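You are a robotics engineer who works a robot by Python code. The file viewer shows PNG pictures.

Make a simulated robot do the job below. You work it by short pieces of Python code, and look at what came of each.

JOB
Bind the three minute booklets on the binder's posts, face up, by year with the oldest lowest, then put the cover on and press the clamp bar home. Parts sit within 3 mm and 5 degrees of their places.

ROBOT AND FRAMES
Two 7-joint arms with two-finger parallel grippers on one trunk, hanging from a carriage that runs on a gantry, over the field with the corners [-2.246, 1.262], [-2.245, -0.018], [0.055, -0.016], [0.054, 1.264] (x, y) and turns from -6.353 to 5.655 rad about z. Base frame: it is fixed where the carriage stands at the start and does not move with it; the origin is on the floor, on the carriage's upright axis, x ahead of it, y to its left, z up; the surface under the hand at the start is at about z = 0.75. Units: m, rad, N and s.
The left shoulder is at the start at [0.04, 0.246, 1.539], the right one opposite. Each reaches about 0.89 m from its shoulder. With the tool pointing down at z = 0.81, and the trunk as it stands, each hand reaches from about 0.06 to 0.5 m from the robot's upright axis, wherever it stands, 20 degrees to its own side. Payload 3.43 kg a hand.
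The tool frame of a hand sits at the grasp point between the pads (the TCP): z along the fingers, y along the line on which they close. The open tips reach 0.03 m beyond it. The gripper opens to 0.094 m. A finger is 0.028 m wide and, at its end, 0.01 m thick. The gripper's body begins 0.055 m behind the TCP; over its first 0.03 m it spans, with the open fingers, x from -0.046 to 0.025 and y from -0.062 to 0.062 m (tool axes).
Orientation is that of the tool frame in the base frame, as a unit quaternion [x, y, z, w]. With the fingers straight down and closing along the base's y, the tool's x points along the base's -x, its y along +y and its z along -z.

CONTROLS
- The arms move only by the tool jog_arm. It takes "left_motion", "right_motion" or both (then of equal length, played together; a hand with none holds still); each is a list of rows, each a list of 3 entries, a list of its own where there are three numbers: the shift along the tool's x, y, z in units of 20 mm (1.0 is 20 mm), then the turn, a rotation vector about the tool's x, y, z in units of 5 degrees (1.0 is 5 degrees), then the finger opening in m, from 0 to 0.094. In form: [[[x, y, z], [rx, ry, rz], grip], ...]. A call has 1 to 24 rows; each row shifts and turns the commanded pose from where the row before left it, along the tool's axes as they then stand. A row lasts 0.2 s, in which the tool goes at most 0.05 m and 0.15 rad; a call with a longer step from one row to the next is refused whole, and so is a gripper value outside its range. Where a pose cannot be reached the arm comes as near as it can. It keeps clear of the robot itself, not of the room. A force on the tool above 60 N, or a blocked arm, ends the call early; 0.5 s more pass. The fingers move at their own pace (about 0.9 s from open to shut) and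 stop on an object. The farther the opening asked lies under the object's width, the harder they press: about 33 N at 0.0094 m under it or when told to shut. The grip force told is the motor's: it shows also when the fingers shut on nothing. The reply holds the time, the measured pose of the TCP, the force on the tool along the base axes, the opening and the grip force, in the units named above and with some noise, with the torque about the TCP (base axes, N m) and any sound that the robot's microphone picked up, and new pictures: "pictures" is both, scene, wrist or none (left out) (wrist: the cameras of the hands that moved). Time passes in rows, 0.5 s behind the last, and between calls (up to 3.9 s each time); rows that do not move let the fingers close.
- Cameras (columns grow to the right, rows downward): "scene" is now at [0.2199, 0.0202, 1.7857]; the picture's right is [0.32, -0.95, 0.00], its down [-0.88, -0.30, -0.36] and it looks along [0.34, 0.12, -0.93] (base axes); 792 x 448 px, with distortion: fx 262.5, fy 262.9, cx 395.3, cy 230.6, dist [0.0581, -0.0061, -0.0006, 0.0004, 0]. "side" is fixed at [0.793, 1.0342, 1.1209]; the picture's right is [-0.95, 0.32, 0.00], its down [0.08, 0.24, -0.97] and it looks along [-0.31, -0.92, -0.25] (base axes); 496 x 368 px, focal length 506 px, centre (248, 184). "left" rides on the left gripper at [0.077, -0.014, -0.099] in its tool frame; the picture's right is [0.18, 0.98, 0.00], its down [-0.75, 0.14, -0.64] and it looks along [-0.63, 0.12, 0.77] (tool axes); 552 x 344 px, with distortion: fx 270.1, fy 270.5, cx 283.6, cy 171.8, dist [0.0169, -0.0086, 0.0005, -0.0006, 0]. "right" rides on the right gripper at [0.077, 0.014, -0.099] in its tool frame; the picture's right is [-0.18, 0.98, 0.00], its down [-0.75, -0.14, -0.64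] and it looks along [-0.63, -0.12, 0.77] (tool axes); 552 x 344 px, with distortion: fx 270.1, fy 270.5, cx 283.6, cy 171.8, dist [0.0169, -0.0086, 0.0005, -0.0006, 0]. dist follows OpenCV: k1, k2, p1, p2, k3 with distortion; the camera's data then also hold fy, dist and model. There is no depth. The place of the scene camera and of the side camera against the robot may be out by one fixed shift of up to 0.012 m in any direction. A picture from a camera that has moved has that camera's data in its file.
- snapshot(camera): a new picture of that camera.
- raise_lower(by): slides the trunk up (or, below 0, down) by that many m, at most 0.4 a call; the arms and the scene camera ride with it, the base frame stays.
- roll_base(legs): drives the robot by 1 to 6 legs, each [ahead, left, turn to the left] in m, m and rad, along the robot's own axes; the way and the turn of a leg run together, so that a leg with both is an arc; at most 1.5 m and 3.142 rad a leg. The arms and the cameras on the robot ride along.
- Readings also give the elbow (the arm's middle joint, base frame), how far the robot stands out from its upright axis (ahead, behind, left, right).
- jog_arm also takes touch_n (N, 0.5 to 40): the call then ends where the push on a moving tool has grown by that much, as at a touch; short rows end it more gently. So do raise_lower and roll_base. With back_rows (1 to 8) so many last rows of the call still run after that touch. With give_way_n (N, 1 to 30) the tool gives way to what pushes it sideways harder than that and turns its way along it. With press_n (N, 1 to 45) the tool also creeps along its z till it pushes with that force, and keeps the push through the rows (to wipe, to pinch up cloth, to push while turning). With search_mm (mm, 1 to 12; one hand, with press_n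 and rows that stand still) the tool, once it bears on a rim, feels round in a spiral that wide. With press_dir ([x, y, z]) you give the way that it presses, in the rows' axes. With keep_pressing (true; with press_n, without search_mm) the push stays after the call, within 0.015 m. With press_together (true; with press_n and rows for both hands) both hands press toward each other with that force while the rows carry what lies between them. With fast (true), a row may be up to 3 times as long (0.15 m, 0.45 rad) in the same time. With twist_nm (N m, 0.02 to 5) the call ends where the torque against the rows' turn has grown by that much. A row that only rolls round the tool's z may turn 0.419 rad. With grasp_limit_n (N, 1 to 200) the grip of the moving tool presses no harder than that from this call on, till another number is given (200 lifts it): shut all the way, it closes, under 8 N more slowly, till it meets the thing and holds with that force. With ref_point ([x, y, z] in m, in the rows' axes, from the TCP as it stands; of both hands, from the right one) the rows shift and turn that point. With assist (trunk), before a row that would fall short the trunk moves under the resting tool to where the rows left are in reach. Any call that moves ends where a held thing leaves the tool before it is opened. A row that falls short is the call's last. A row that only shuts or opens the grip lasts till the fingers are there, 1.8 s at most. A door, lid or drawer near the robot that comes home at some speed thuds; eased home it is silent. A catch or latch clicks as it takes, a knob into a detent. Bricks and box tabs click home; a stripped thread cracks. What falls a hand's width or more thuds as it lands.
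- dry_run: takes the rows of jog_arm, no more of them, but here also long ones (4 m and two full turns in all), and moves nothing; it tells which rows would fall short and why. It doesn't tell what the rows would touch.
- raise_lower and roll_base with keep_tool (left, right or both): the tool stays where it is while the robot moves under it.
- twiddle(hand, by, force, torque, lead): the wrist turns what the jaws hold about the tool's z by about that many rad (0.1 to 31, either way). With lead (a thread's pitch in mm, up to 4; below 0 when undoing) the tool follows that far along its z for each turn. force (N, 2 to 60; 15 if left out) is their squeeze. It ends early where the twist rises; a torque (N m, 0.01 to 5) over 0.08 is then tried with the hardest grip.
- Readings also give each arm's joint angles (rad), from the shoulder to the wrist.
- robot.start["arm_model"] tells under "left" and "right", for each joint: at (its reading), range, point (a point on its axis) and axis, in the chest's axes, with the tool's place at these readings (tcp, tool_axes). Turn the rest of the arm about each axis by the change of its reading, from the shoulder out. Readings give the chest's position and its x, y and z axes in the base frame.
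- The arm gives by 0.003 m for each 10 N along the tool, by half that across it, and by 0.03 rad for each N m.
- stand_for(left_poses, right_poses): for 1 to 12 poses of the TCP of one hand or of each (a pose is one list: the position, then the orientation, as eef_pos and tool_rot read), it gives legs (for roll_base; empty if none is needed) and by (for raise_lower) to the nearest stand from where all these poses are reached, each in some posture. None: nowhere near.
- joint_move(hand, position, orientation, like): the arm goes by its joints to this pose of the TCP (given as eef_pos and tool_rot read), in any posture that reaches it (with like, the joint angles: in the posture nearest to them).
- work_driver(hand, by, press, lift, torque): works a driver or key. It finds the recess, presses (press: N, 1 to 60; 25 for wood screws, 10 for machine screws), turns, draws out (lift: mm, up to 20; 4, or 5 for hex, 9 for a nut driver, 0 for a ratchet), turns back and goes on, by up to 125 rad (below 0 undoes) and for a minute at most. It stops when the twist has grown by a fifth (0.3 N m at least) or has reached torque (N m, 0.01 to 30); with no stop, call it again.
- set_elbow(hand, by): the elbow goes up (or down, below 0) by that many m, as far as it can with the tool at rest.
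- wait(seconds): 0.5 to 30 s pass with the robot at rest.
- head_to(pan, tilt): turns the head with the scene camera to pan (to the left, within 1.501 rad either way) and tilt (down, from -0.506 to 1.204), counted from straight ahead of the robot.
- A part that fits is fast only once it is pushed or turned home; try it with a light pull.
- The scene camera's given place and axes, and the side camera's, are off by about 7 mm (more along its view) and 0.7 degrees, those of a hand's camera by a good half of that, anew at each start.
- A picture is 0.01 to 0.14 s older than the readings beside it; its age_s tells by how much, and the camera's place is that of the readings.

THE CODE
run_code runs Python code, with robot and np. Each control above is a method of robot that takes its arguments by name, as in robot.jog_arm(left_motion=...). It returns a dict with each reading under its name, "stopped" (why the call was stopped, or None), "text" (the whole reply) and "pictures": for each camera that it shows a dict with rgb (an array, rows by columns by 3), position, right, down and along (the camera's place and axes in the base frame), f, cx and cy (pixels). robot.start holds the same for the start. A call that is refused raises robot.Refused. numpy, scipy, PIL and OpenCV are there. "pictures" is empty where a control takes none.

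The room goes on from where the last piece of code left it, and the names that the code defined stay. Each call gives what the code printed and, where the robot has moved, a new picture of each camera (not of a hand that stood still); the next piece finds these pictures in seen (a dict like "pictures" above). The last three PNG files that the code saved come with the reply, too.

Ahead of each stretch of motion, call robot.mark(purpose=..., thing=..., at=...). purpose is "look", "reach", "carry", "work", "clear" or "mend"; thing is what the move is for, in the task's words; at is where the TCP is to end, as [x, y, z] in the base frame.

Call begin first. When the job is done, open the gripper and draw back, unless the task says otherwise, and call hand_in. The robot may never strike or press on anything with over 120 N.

Request:
begin()

```text
The code runs in /workdir/runs/start0.
time_s: 0.0
left_eef_pos: [0.4283, 0.5863, 1.0656]
left_tool_rot: [0.0, 1.0, 0.0, -0.001]
left_contact_force: [0.2, 0.2, 0.7]
left_ft_torque: [0.01, 0.01, -0.03]
left_width: 0.0939
left_gripper_force: 0.0
left_joint angles: [0.295, 0.244, 0.7, 1.33, -0.065, -1.71, -0.67]
left_elbow: [0.1571, 0.3495, 1.2404]
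right_eef_pos: [0.4775, -0.2639, 1.0492]
right_tool_rot: [-0.001, 1.0, 0.0, 0.0]
right_contact_force: [-0.1, -0.1, -0.5]
right_ft_torque: [-0.01, 0.05, 0.0]
right_width: 0.0937
right_gripper_force: 0.0
right_joint angles: [0.133, 0.002, 0.052, 1.613, -0.031, -1.745, -0.019]
right_elbow: [0.116, -0.2474, 1.2079]
trunk travel left (down, up): [-0.692, 0.089]
robot x, y, heading: [0.0015, -0.0018, 0.001]
stands out: [0.523, 0.094, 0.649, 0.326]
chest position: [-0.0005, -0.0, 1.5394]
chest axes: [[1.0, 0.0, 0.0], [0.0, 1.0, 0.0], [0.0, 0.0, 1.0]]
head pan, tilt: [0.325, 1.201]
at 0 s; pictures: scene, right, left, side
```

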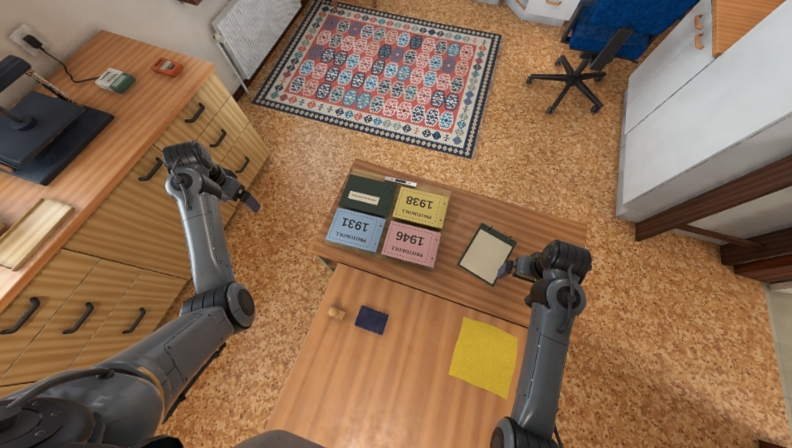

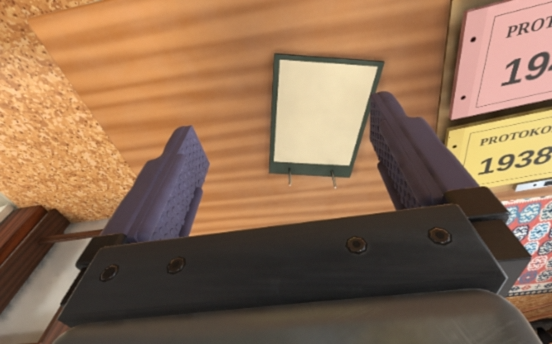

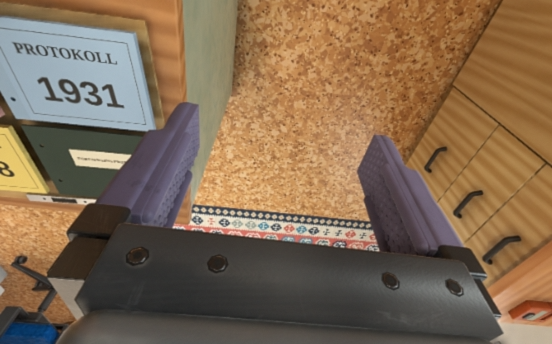

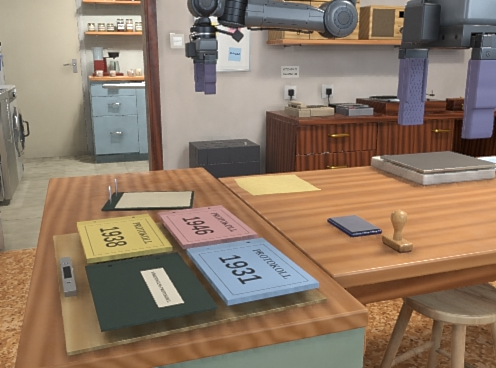

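```python
import cv2, PIL.Image as I
S=robot.start
print(S.keys())
for k,p in S['pictures'].items():
    print(k,{a:(b if a!='rgb' else b.shape) for a,b in p.items()})
print(S['arm_model'])
def crop(p,x0,y0,x1,y1,s,name):
    im=p['rgb'][y0:y1,x0:x1]
    im=cv2.resize(im,None,fx=s,fy=s,interpolation=cv2.INTER_CUBIC)
    I.fromarray(im).save(name)
P=S['pictures']
crop(P['scene'],310,150,540,300,6,'a.png')
crop(P['side'],40,160,340,368,5,'b.png')
crop(P['right'],250,0,552,220,4,'c.png')
```

```text
dict_keys(['stopped', 'text', 'time_s', 'left_eef_pos', 'left_tool_rot', 'left_contact_force', 'left_ft_torque', 'left_width', 'left_gripper_force', 'left_joint angles', 'left_elbow', 'right_eef_pos', 'right_tool_rot', 'right_contact_force', 'right_ft_torque', 'right_width', 'right_gripper_force', 'right_joint angles', 'right_elbow', 'trunk travel left (down, up)', 'robot x, y, heading', 'stands out', 'chest position', 'chest axes', 'head pan, tilt', 'pictures', 'arm_model'])
scene {'position': array([0.2199, 0.0202, 1.7857]), 'right': array([ 0.3197, -0.9475,  0.    ]), 'down': array([-0.8831, -0.298 , -0.3624]), 'along': array([ 0.3433,  0.1158, -0.932 ]), 'f': 262.5, 'cx': 395.3, 'cy': 230.6, 'fy': 262.9, 'dist': array([ 0.0581, -0.0061, -0.0006,  0.0004,  0.    ]), 'model': 'radial', 'age_s': 0.042, 'rgb': (448, 792, 3)}
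right {'position': array([ 0.3995, -0.2505,  1.1485]), 'right': array([0.1842, 0.9829, 0.0011]), 'down': array([ 0.7531, -0.1418,  0.6424]), 'along': array([ 0.6317, -0.1175, -0.7663]), 'f': 270.1, 'cx': 283.6, 'cy': 171.8, 'fy': 270.5, 'dist': array([ 0.0169, -0.0086,  0.0005, -0.0006,  0.    ]), 'model': 'radial', 'age_s': 0.023, 'rgb': (344, 552, 3)}
left {'position': array([0.3527, 0.5725, 1.1641]), 'right': array([-1.825e-01,  9.832e-01, -4.000e-04]), 'down': array([0.7537, 0.1402, 0.6421]), 'along': array([ 0.6313,  0.1169, -0.7666]), 'f': 270.1, 'cx': 283.6, 'cy': 171.8, 'fy': 270.5, 'dist': array([ 0.0169, -0.0086,  0.0005, -0.0006,  0.    ]), 'model': 'radial', 'age_s': 0.044, 'rgb': (344, 552, 3)}
side {'position': array([0.793 , 1.0342, 1.1209]), 'right': array([-0.9481,  0.318 ,  0.    ]), 'down': array([ 0.0801,  0.2389, -0.9677]), 'along': array([-0.3077, -0.9175, -0.2519]), 'f': 505.5, 'cx': 248.0, 'cy': 184.0, 'age_s': 0.094, 'rgb': (368, 496, 3)}
{'left': {'at': [0.29426, 0.24487, 0.69918, 1.32994, -0.06475, -1.71077, -0.66986], 'range': [[-1.15192, 2.96706], [-0.40143, 2.56563], [-2.56563, 2.56563], [0.03491, 2.51327], [-1.46608, 1.46608], [-2.00713, 2.00713], [-3.00197, 3.00197]], 'point': [[0.04, 0.1732, 0.0], [0.04, 0.2462, 0.0], [0.0686, 0.2708, -0.0943], [0.1568, 0.3479, -0.3029], [0.3681, 0.5386, -0.2945], [0.4288, 0.5866, -0.2836], [0.4288, 0.5866, -0.3386]], 'axis': [[0.0, -1.0, 0.0], [0.957, 0.0, 0.29], [-0.2814, -0.2425, 0.9285], [0.6697, -0.7426, 0.009], [-0.1094, -0.0866, 0.9902], [0.6208, -0.7839, 0.0], [0.0, 0.0, 1.0]], 'slides': [False, False, False, False, False, False, False], 'tcp': [0.4288, 0.5866, -0.4736], 'tool_axes': [[-1.0, 0.0001, 0.0], [0.0001, 1.0, 0.0], [0.0, 0.0, -1.0]]}, 'right': {'at': [0.13265, 0.00122, 0.05166, 1.61234,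 -0.03211, -1.74498, -0.01972], 'range': [[-1.15192, 2.96706], [-0.40143, 2.56563], [-2.56563, 2.56563], [0.03491, 2.51327], [-1.46608, 1.46608], [-2.00713, 2.00713], [-3.00197, 3.00197]], 'point': [[0.04, -0.1732, 0.0], [0.04, -0.2462, 0.0], [0.0534, -0.2463, -0.1007], [0.1158, -0.2482, -0.3317], [0.3996, -0.2629, -0.3135], [0.4765, -0.2644, -0.2999], [0.4765, -0.2644, -0.3549]], 'axis': [[0.0, -1.0, 0.0], [-0.9912, 0.0, -0.1323], [0.1323, -0.0013, -0.9912], [-0.0513, -0.9987, -0.0056], [0.1732, -0.0034, -0.9849], [-0.0196, -0.9998, 0.0], [0.0, 0.0, -1.0]], 'slides': [False, False, False, False, False, False, False], 'tcp': [0.4765, -0.2644, -0.4899], 'tool_axes': [[-1.0, 0.0, 0.0], [0.0, 1.0, 0.0], [0.0, 0.0, -1.0]]}}
at 0 s; pictures: a.png, b.png, c.png
```

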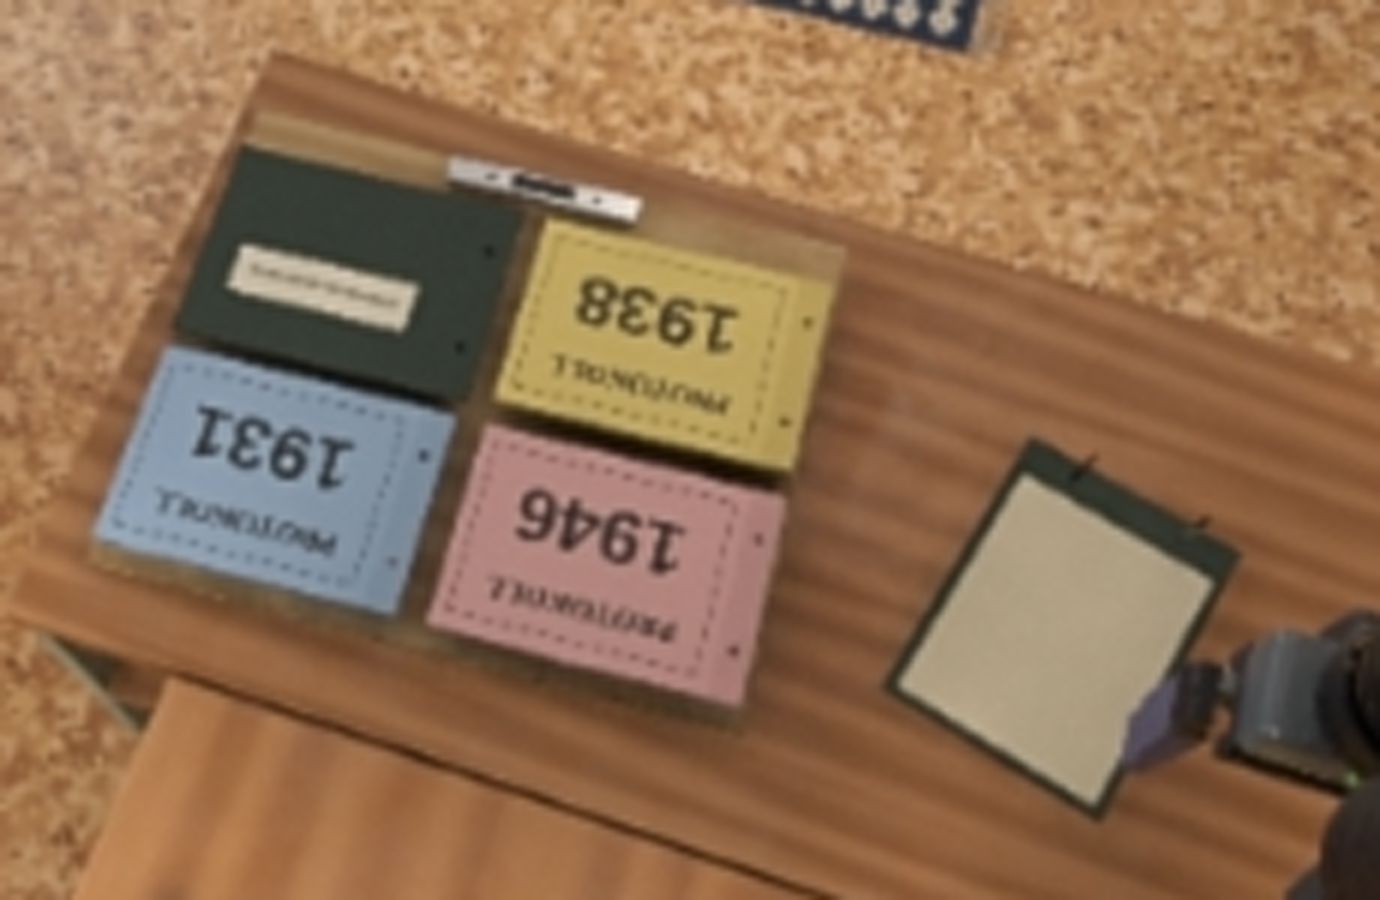

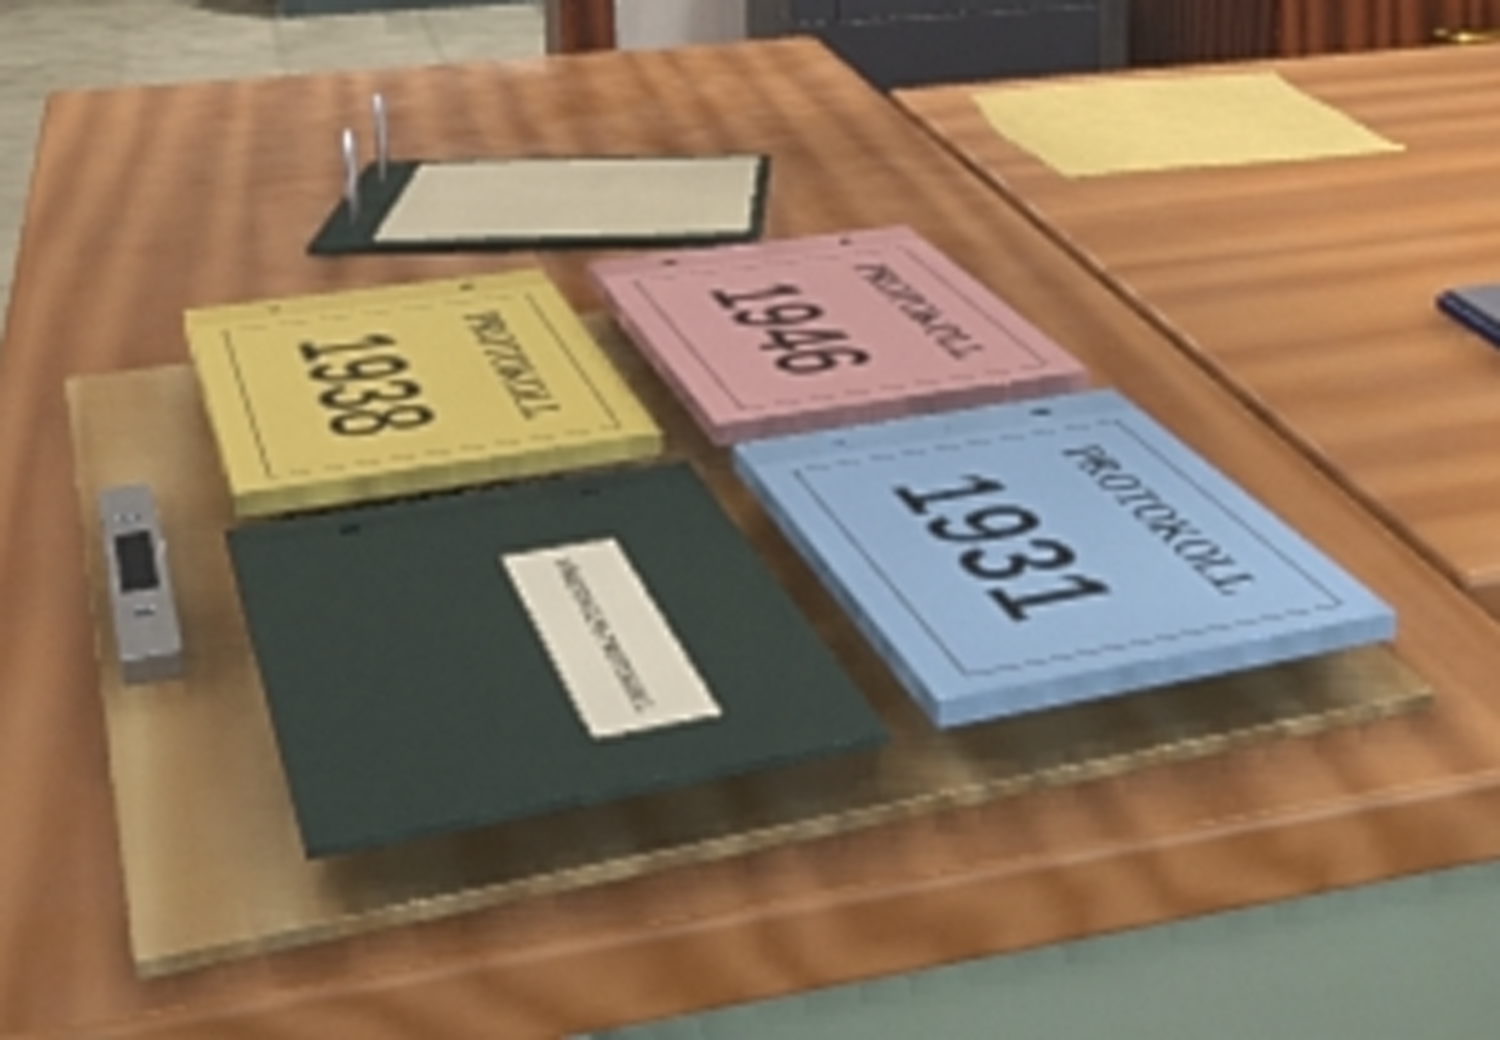

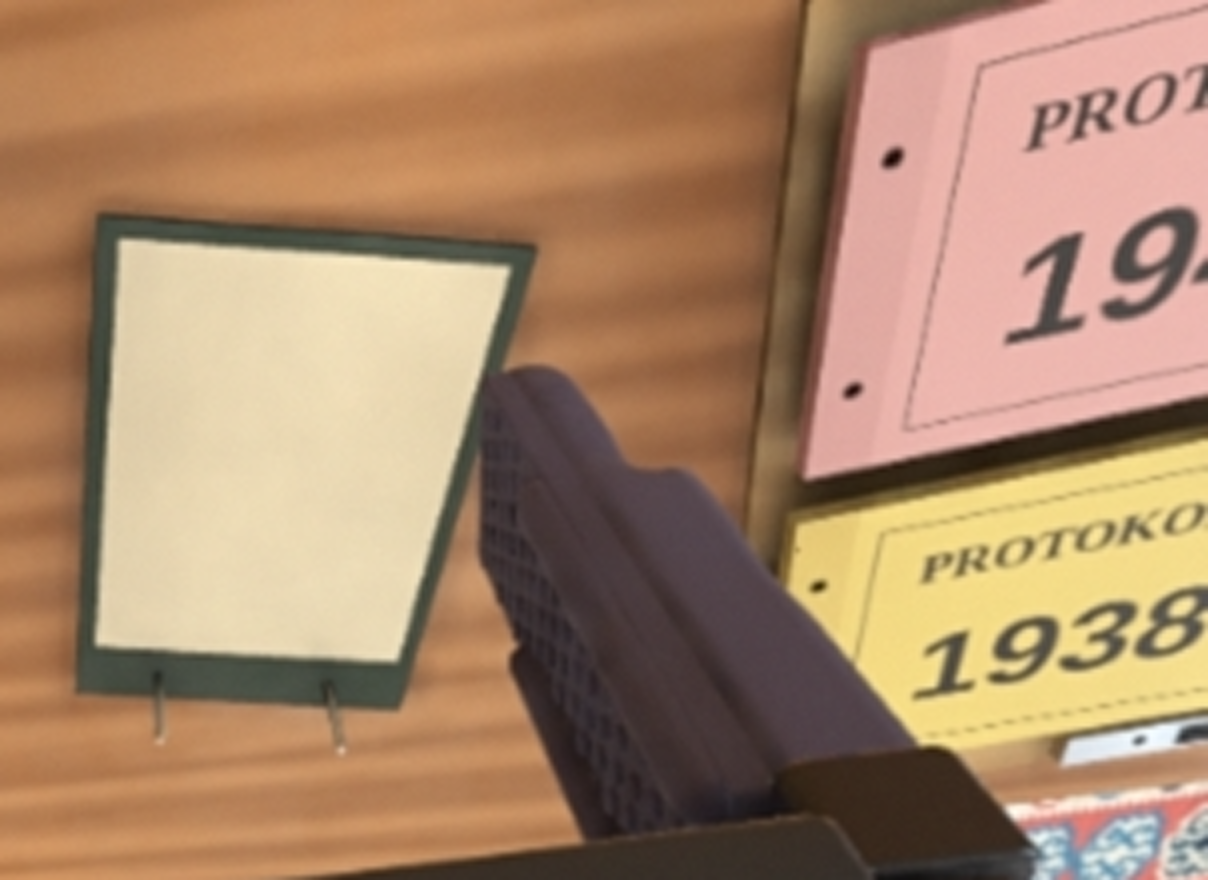

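```python
def avgshot(cam,n=8):
    ps=[robot.snapshot(camera=cam)['pictures'][cam] for _ in range(n)]
    p=dict(ps[-1]); p['rgb']=np.clip(np.mean([q['rgb'].astype(float) for q in ps],0)+.5,0,255).astype(np.uint8)
    for k in ['position','right','down','along']:
        p[k]=np.mean([q[k] for q in ps],0)
    return p
A={c:avgshot(c) for c in ['scene','side','left','right']}
for c in A: print(c,A[c]['position'],A[c]['along'])
crop(A['left'],0,0,220,230,5,'a.png')
crop(A['side'],40,230,340,368,5,'b.png')
crop(A['side'],0,0,496,368,3,'c.png')
```

```text
scene [0.2199 0.0202 1.7857] [ 0.3433  0.1158 -0.932 ]
side [0.793  1.0342 1.1209] [-0.3077 -0.9175 -0.2519]
left [0.3527 0.5725 1.1641] [ 0.6313  0.1169 -0.7666]
right [ 0.3995 -0.2505  1.1485] [ 0.6317 -0.1175 -0.7663]
at 0 s; pictures: a.png, b.png, c.png
```

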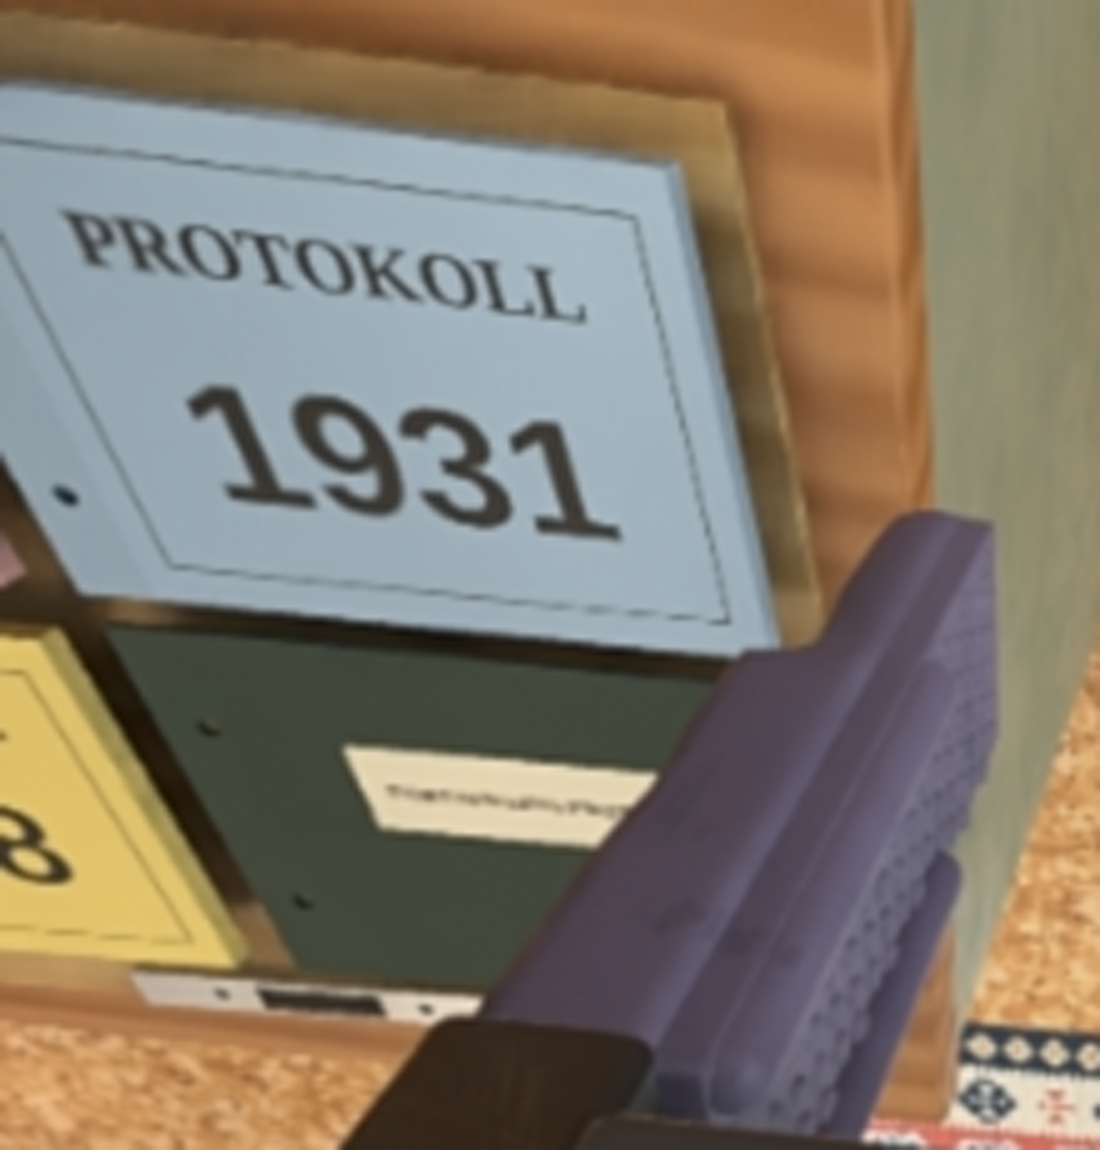

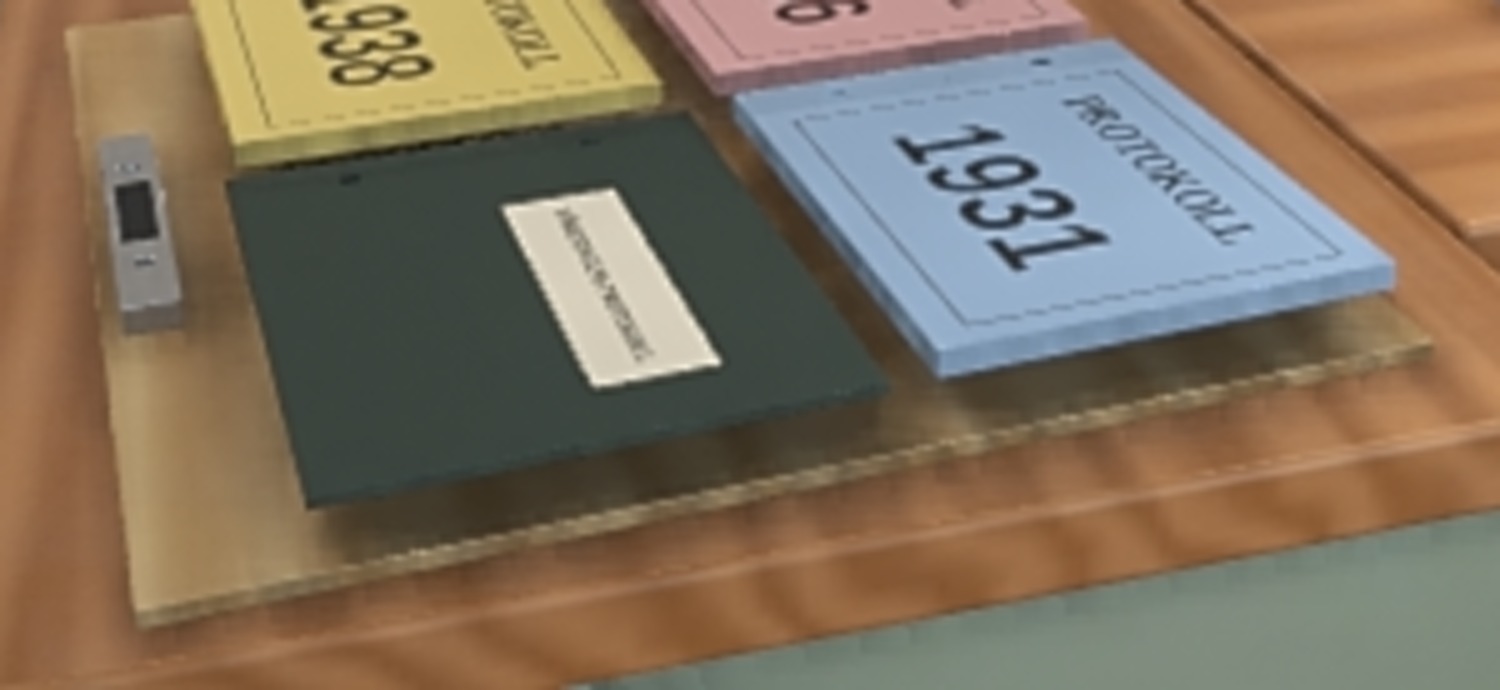

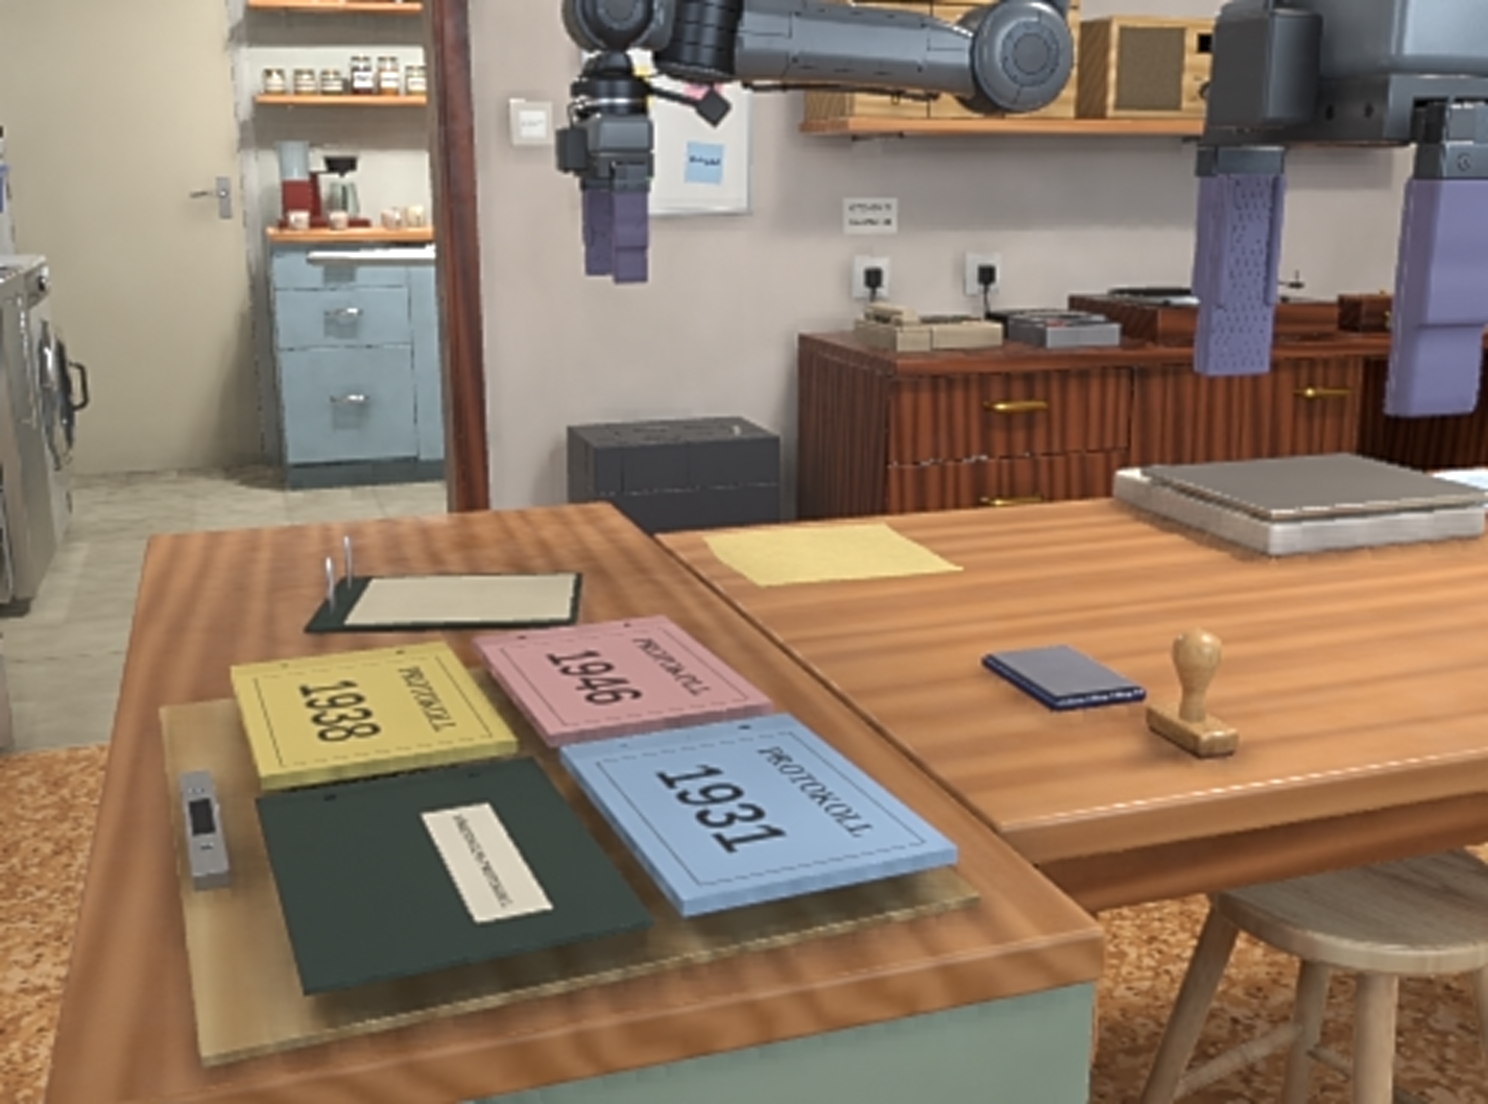

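```python
from scipy.spatial.transform import Rotation as Rot
from scipy.optimize import least_squares
np.set_printoptions(precision=4,suppress=True,linewidth=150)
def Kd(p):
    K=np.array([[p['f'],0,p['cx']],[0,p.get('fy',p['f']),p['cy']],[0,0,1.]])
    return K,np.array(p.get('dist',np.zeros(5)),float)
def Rc(p):
    R=np.array([p['right'],p['down'],p['along']]).T
    u,s,vt=np.linalg.svd(R); return u@vt
def ray(p,uv):
    K,d=Kd(p)
    n=cv2.undistortPoints(np.array([[uv]],float),K,d)[0,0]
    v=Rc(p)@np.array([n[0],n[1],1]); return np.array(p['position']),v/np.linalg.norm(v)
def proj(p,X):
    K,d=Kd(p); X=np.atleast_2d(X).astype(float)
    Xc=(X-p['position'])@Rc(p)
    return cv2.projectPoints(Xc,np.zeros(3),np.zeros(3),K,d)[0][:,0]
def onz(p,uv,z):
    o,v=ray(p,uv); return o+v*(z-o[2])/v[2]
def tri(obs):
    M=np.zeros((3,3));b=np.zeros(3)
    rs=[ray(p,uv) for p,uv in obs]
    for o,v in rs:
        Q=np.eye(3)-np.outer(v,v);M+=Q;b+=Q@o
    X=np.linalg.solve(M,b)
    return X,[np.linalg.norm(np.cross(X-o,v)) for o,v in rs]
def un(x0,y0,s): return lambda X,Y:((X+.5)/s-.5+x0,(Y+.5)/s-.5+y0)
sc=un(310,150,6); sd=un(40,160,5); rt=un(250,0,4); lf=un(0,0,5)
OB={
'b++':dict(scene=sc(167,346),side=sd(940,703)),
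'b+-':dict(scene=sc(457,413),side=sd(735,444),left=lf(80,594)),
'b--':dict(scene=sc(394,614),side=sd(1116,390)),
'b-+':dict(scene=sc(95,537),side=sd(1394,611),left=lf(668,166)),
'y++':dict(scene=sc(546,219),side=sd(238,496),left=lf(232,965)),
'y+-':dict(scene=sc(836,282),side=sd(186,311)),
'y--':dict(scene=sc(791,470),side=sd(543,268),right=rt(795,521)),
'y-+':dict(scene=sc(494,400),side=sd(661,434),left=lf(42,640)),
'p++':dict(scene=sc(487,424),side=sd(720,426)),
'p+-':dict(scene=sc(786,497),side=sd(587,264),right=rt(806,479)),
'p--':dict(scene=sc(742,707),side=sd(908,226),right=rt(869,47)),
'p-+':dict(scene=sc(427,622),side=sd(1087,370)),
'c++':dict(scene=sc(246,145),side=sd(307,848)),
'c+-':dict(scene=sc(526,209),side=sd(227,531),left=lf(298,968)),
'c--':dict(scene=sc(467,401),side=sd(691,461),left=lf(106,626)),
'c-+':dict(scene=sc(172,328),side=sd(887,735)),
'B++':dict(scene=sc(1033,436),side=sd(308,248),right=rt(402,710)),
'B+-':dict(scene=sc(1241,552),side=sd(366,158),right=rt(77,691)),
'B--':dict(scene=sc(1101,820),side=sd(770,154),right=rt(99,215)),
'B-+':dict(scene=sc(884,686),right=rt(536,247)),
'postLtop':dict(scene=sc(1095,456),side=sd(348,129),right=rt(341,752)),
'postRtop':dict(scene=sc(1207,518),side=sd(379,94),right=rt(160,743)),
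'postLbot':dict(scene=sc(1073,480),side=sd(354,222),right=rt(327,683)),
'postRbot':dict(side=sd(384,181),right=rt(157,675)),
'hb+':dict(scene=sc(423,455),side=sd(841,442),left=lf(66,495)),
'hb-':dict(scene=sc(392,563),side=sd(1041,412)),
'hy+':dict(scene=sc(808,323),side=sd(274,309)),
'hy-':dict(scene=sc(785,422),side=sd(466,287),right=rt(819,586)),
'hp+':dict(scene=sc(758,539),side=sd(669,262),right=rt(852,390)),
'hp-':dict(scene=sc(733,651),side=sd(846,242),right=rt(893,157)),
'hc+':dict(scene=sc(489,251),side=sd(350,529),left=lf(303,901)),
'hc-':dict(scene=sc(460,348),side=sd(590,491),left=lf(209,727)),
'bar+':dict(scene=sc(492,177),side=sd(144,610),left=lf(427,1009)),
'bar-':dict(scene=sc(597,201),side=sd(128,517),left=lf(222,993),right=rt(1140,740)),
'T++':dict(scene=sc(258,110),side=sd(138,965)),
'T-+':dict(scene=sc(85,560),side=sd(1432,692),left=lf(722,102)),
'T+-':dict(scene=sc(846,246),side=sd(67,379)),
}
for k,o in OB.items():
    X,e=tri([(A[c],uv) for c,uv in o.items()]); print(k,X,np.round(np.array(e)*1000,1))
```

```text
b++ [0.6128 0.4106 0.7824] [1.4 1.4]
b+- [0.6301 0.201  0.7844] [2.6 1.6 3.8]
b-- [0.4794 0.191  0.7819] [1.3 1.3]
b-+ [0.4683 0.4003 0.7847] [4.2 0.5 4.6]
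y++ [0.7973 0.1895 0.7834] [2.6 1.9 3.5]
y+- [ 0.8132 -0.0236  0.7802] [0.2 0.2]
y-- [ 0.6649 -0.034   0.7796] [3.7 1.1 3.3]
y-+ [0.6511 0.1799 0.7824] [4.8 0.7 4.5]
p++ [0.6287 0.1776 0.781 ] [0.9 0.9]
p+- [ 0.6454 -0.0349  0.7796] [3.5 0.6 3. ]
p-- [ 0.4963 -0.0458  0.779 ] [4.2 1.  4.2]
p-+ [0.482  0.1681 0.782 ] [2.1 2.1]
c++ [0.7867 0.4228 0.7765] [0.5 0.5]
c+- [0.8023 0.2073 0.778 ] [1.4 1.3 2.3]
c-- [0.6448 0.1984 0.7786] [3.8 0.9 4.4]
c-+ [0.6293 0.4147 0.7773] [1.6 1.6]
B++ [ 0.7573 -0.1871  0.754 ] [3.8 1.1 3.2]
B+- [ 0.7176 -0.3383  0.7549] [4.7 2.8 2. ]
B-- [ 0.5076 -0.2838  0.7534] [4.8 1.1 3.7]
B-+ [ 0.5487 -0.1324  0.7489] [3.5 3.5]
postLtop [ 0.7323 -0.2208  0.8025] [5.1 1.8 3.6]
postRtop [ 0.7123 -0.2979  0.8013] [4.9 1.4 4.3]
postLbot [ 0.7332 -0.2209  0.7548] [4.1 1.2 3.2]
postRbot [ 0.7154 -0.299   0.7543] [2. 2.]
hb+ [0.5938 0.2123 0.7849] [3.4 1.4 4.5]
hb- [0.513  0.2043 0.7818] [2. 2.]
hy+ [ 0.7771 -0.0134  0.7798] [1.8 1.8]
hy- [ 0.699  -0.0195  0.7795] [3.3 0.8 2.5]
hp+ [ 0.6105 -0.0255  0.7794] [4.1 1.1 3.4]
hp- [ 0.53   -0.0305  0.7791] [4.  1.2 4.2]
hc+ [0.7623 0.2217 0.7787] [3.4 1.3 2.9]
hc- [0.6822 0.2162 0.7789] [3.9 0.8 3.4]
bar+ [0.8279 0.2424 0.7686] [3.5 1.1 3.2]
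bar- [0.8351 0.1601 0.7662] [4.  0.6 3.8 2.5]
T++ [0.8293 0.4333 0.7577] [0.5 0.5]
T-+ [0.4574 0.4075 0.7604] [4.8 1.2 4.8]
T+- [ 0.8608 -0.0243  0.7551] [1.3 1.3]
at 0 s; pictures: none, as the robot has not moved
```

```python
from scipy.ndimage import map_coordinates
def corr(p,c):
    q=dict(p); R=Rc(p); R2=R@Rot.from_rotvec(c[3:]).as_matrix()
    q['position']=np.array(p['position'])+R@c[:3]; q['right'],q['down'],q['along']=R2.T; return q
def R2(a): return np.array([[np.cos(a),-np.sin(a),0],[np.sin(a),np.cos(a),0],[0,0,1]])
# part frame: origin midway between the holes, u toward spine, v left of it
def PT(pose,u,v,z): 
    X=R2(pose[2])@np.array([u,v,0.])+[pose[0],pose[1],0]; X[2]=z; return X
a0=np.radians(-86)
G=dict(b=[.553,.208,a0],y=[.738,-.016,a0],p=[.57,-.028,a0],c=[.722,.219,a0],B=[.723,-.26,np.radians(-14.7)],bar=[.8315,.201,np.radians(4)],T=[.66,.19,a0],
 bk=[.012,.198,.074],cv=[.015,.201,.078],Bd=[.015,.201,.078],Td=[.23,.186],zb=[.781],zc=[.777],zB=[.754],zP=[.802],zbar=[.767],zT=[.756],hs=[.04],
 scene=[0]*6,side=[0]*6,left=[0]*6,right=[0]*6)
G={k:np.array(v,float) for k,v in G.items()}
def pack(G,keys): return np.concatenate([G[k] for k in keys])
def unpack(x,G,keys):
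    H=dict(G);i=0
    for k in keys: n=len(G[k]);H[k]=x[i:i+n];i+=n
    return H
sg={'+':1,'-':-1}
def pt(G,k):
    if k[0] in 'bypc' and len(k)==3:
        d=G['cv'] if k[0]=='c' else G['bk']; z=G['zc'][0] if k[0]=='c' else G['zb'][0]
        return PT(G[k[0]],d[0] if k[2]=='-' else -d[1],sg[k[1]]*d[2],z)
    if k[0]=='B': d=G['Bd']; return PT(G['B'],d[0] if k[1]=='+' else -d[1],sg[k[2]]*d[2],G['zB'][0])
    if k[:4]=='post': return PT(G['B'],0,G['hs'][0]*(1 if k[4]=='L' else -1),G['zP'][0] if k[5:]=='top' else G['zB'][0])
    if k[0]=='h': return PT(G[k[1]],0,sg[k[2]]*G['hs'][0],G['zc'][0] if k[1]=='c' else G['zb'][0])
    if k[:3]=='bar': return PT(G['bar'],0,sg[k[3]]*G['hs'][0],G['zbar'][0])
    if k[0]=='T': return PT(G['T'],-sg[k[2]]*G['Td'][0],sg[k[1]]*G['Td'][1],G['zT'][0])
SIG=dict(scene=np.array([.006,.006,.009,.009,.009,.009]),side=np.array([.006,.006,.009,.009,.009,.009]),left=np.array([.0025,.0025,.004,.005,.005,.005]),right=np.array([.0025,.0025,.004,.005,.005,.005]))
keys=list(G)
def res(x):
    H=unpack(x,G,keys); C={c:corr(A[c],H[c]) for c in A}; r=[]
    for k,o in OB.items():
        X=pt(H,k)
        for c,uv in o.items(): r+=list((proj(C[c],X)[0]-uv)/.5)
    for c in A: r+=list(H[c]/SIG[c])
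    return np.array(r)
s=least_squares(res,pack(G,keys),loss='soft_l1',x_scale=.01)
G=unpack(s.x,G,keys); sdv=unpack(np.sqrt(np.diag(np.linalg.inv(s.jac.T@s.jac))),G,keys)
for k in keys: print(k,G[k],sdv[k])
print(np.sqrt(np.mean(s.fun**2)))
crop(A['side'],380,0,496,150,8,'a.png')
crop(A['side'],170,0,370,110,7,'b.png')
crop(A['scene'],140,120,290,340,5,'c.png')
```

```text
b [ 0.5581  0.2038 -1.504 ] [0.003  0.0022 0.0041]
y [ 0.7421 -0.0178 -1.504 ] [0.0036 0.0026 0.0051]
p [ 0.5741 -0.0289 -1.5017] [0.0031 0.0024 0.005 ]
c [ 0.7266  0.2146 -1.5068] [0.0035 0.0024 0.0045]
B [ 0.7271 -0.26   -0.2581] [0.0038 0.0031 0.0045]
bar [0.8358 0.1988 0.0659] [0.0039 0.0026 0.0132]
T [ 0.663   0.1883 -1.5021] [0.0033 0.0025 0.0041]
bk [0.0121 0.1992 0.0741] [0.0005 0.0011 0.0004]
cv [0.0155 0.2023 0.0787] [0.0008 0.0015 0.0006]
Bd [0.0146 0.2029 0.0778] [0.0009 0.0014 0.0006]
Td [0.2285 0.1878] [0.0015 0.0011]
zb [0.7805] [0.0036]
zc [0.7756] [0.0037]
zB [0.7551] [0.0038]
zP [0.8027] [0.0037]
zbar [0.766] [0.0038]
zT [0.7554] [0.0038]
hs [0.0401] [0.0003]
scene [ 0.0028 -0.0013  0.0062  0.0035  0.0026 -0.0045] [0.0049 0.0048 0.0044 0.0045 0.0044 0.0035]
side [-0.0062  0.0037 -0.0006  0.0029  0.0024  0.0025] [0.0045 0.0038 0.0051 0.0019 0.0036 0.0018]
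left [ 0.0003 -0.0015 -0.0039  0.0014  0.0029  0.0002] [0.0023 0.0026 0.0039 0.0038 0.0045 0.0039]
right [ 0.0004  0.0009 -0.0009  0.0016 -0.0006  0.0041] [0.0025 0.0023 0.0033 0.0041 0.0036 0.0036]
0.5833277088683336
at 0 s; pictures: a.png, b.png, c.png
```

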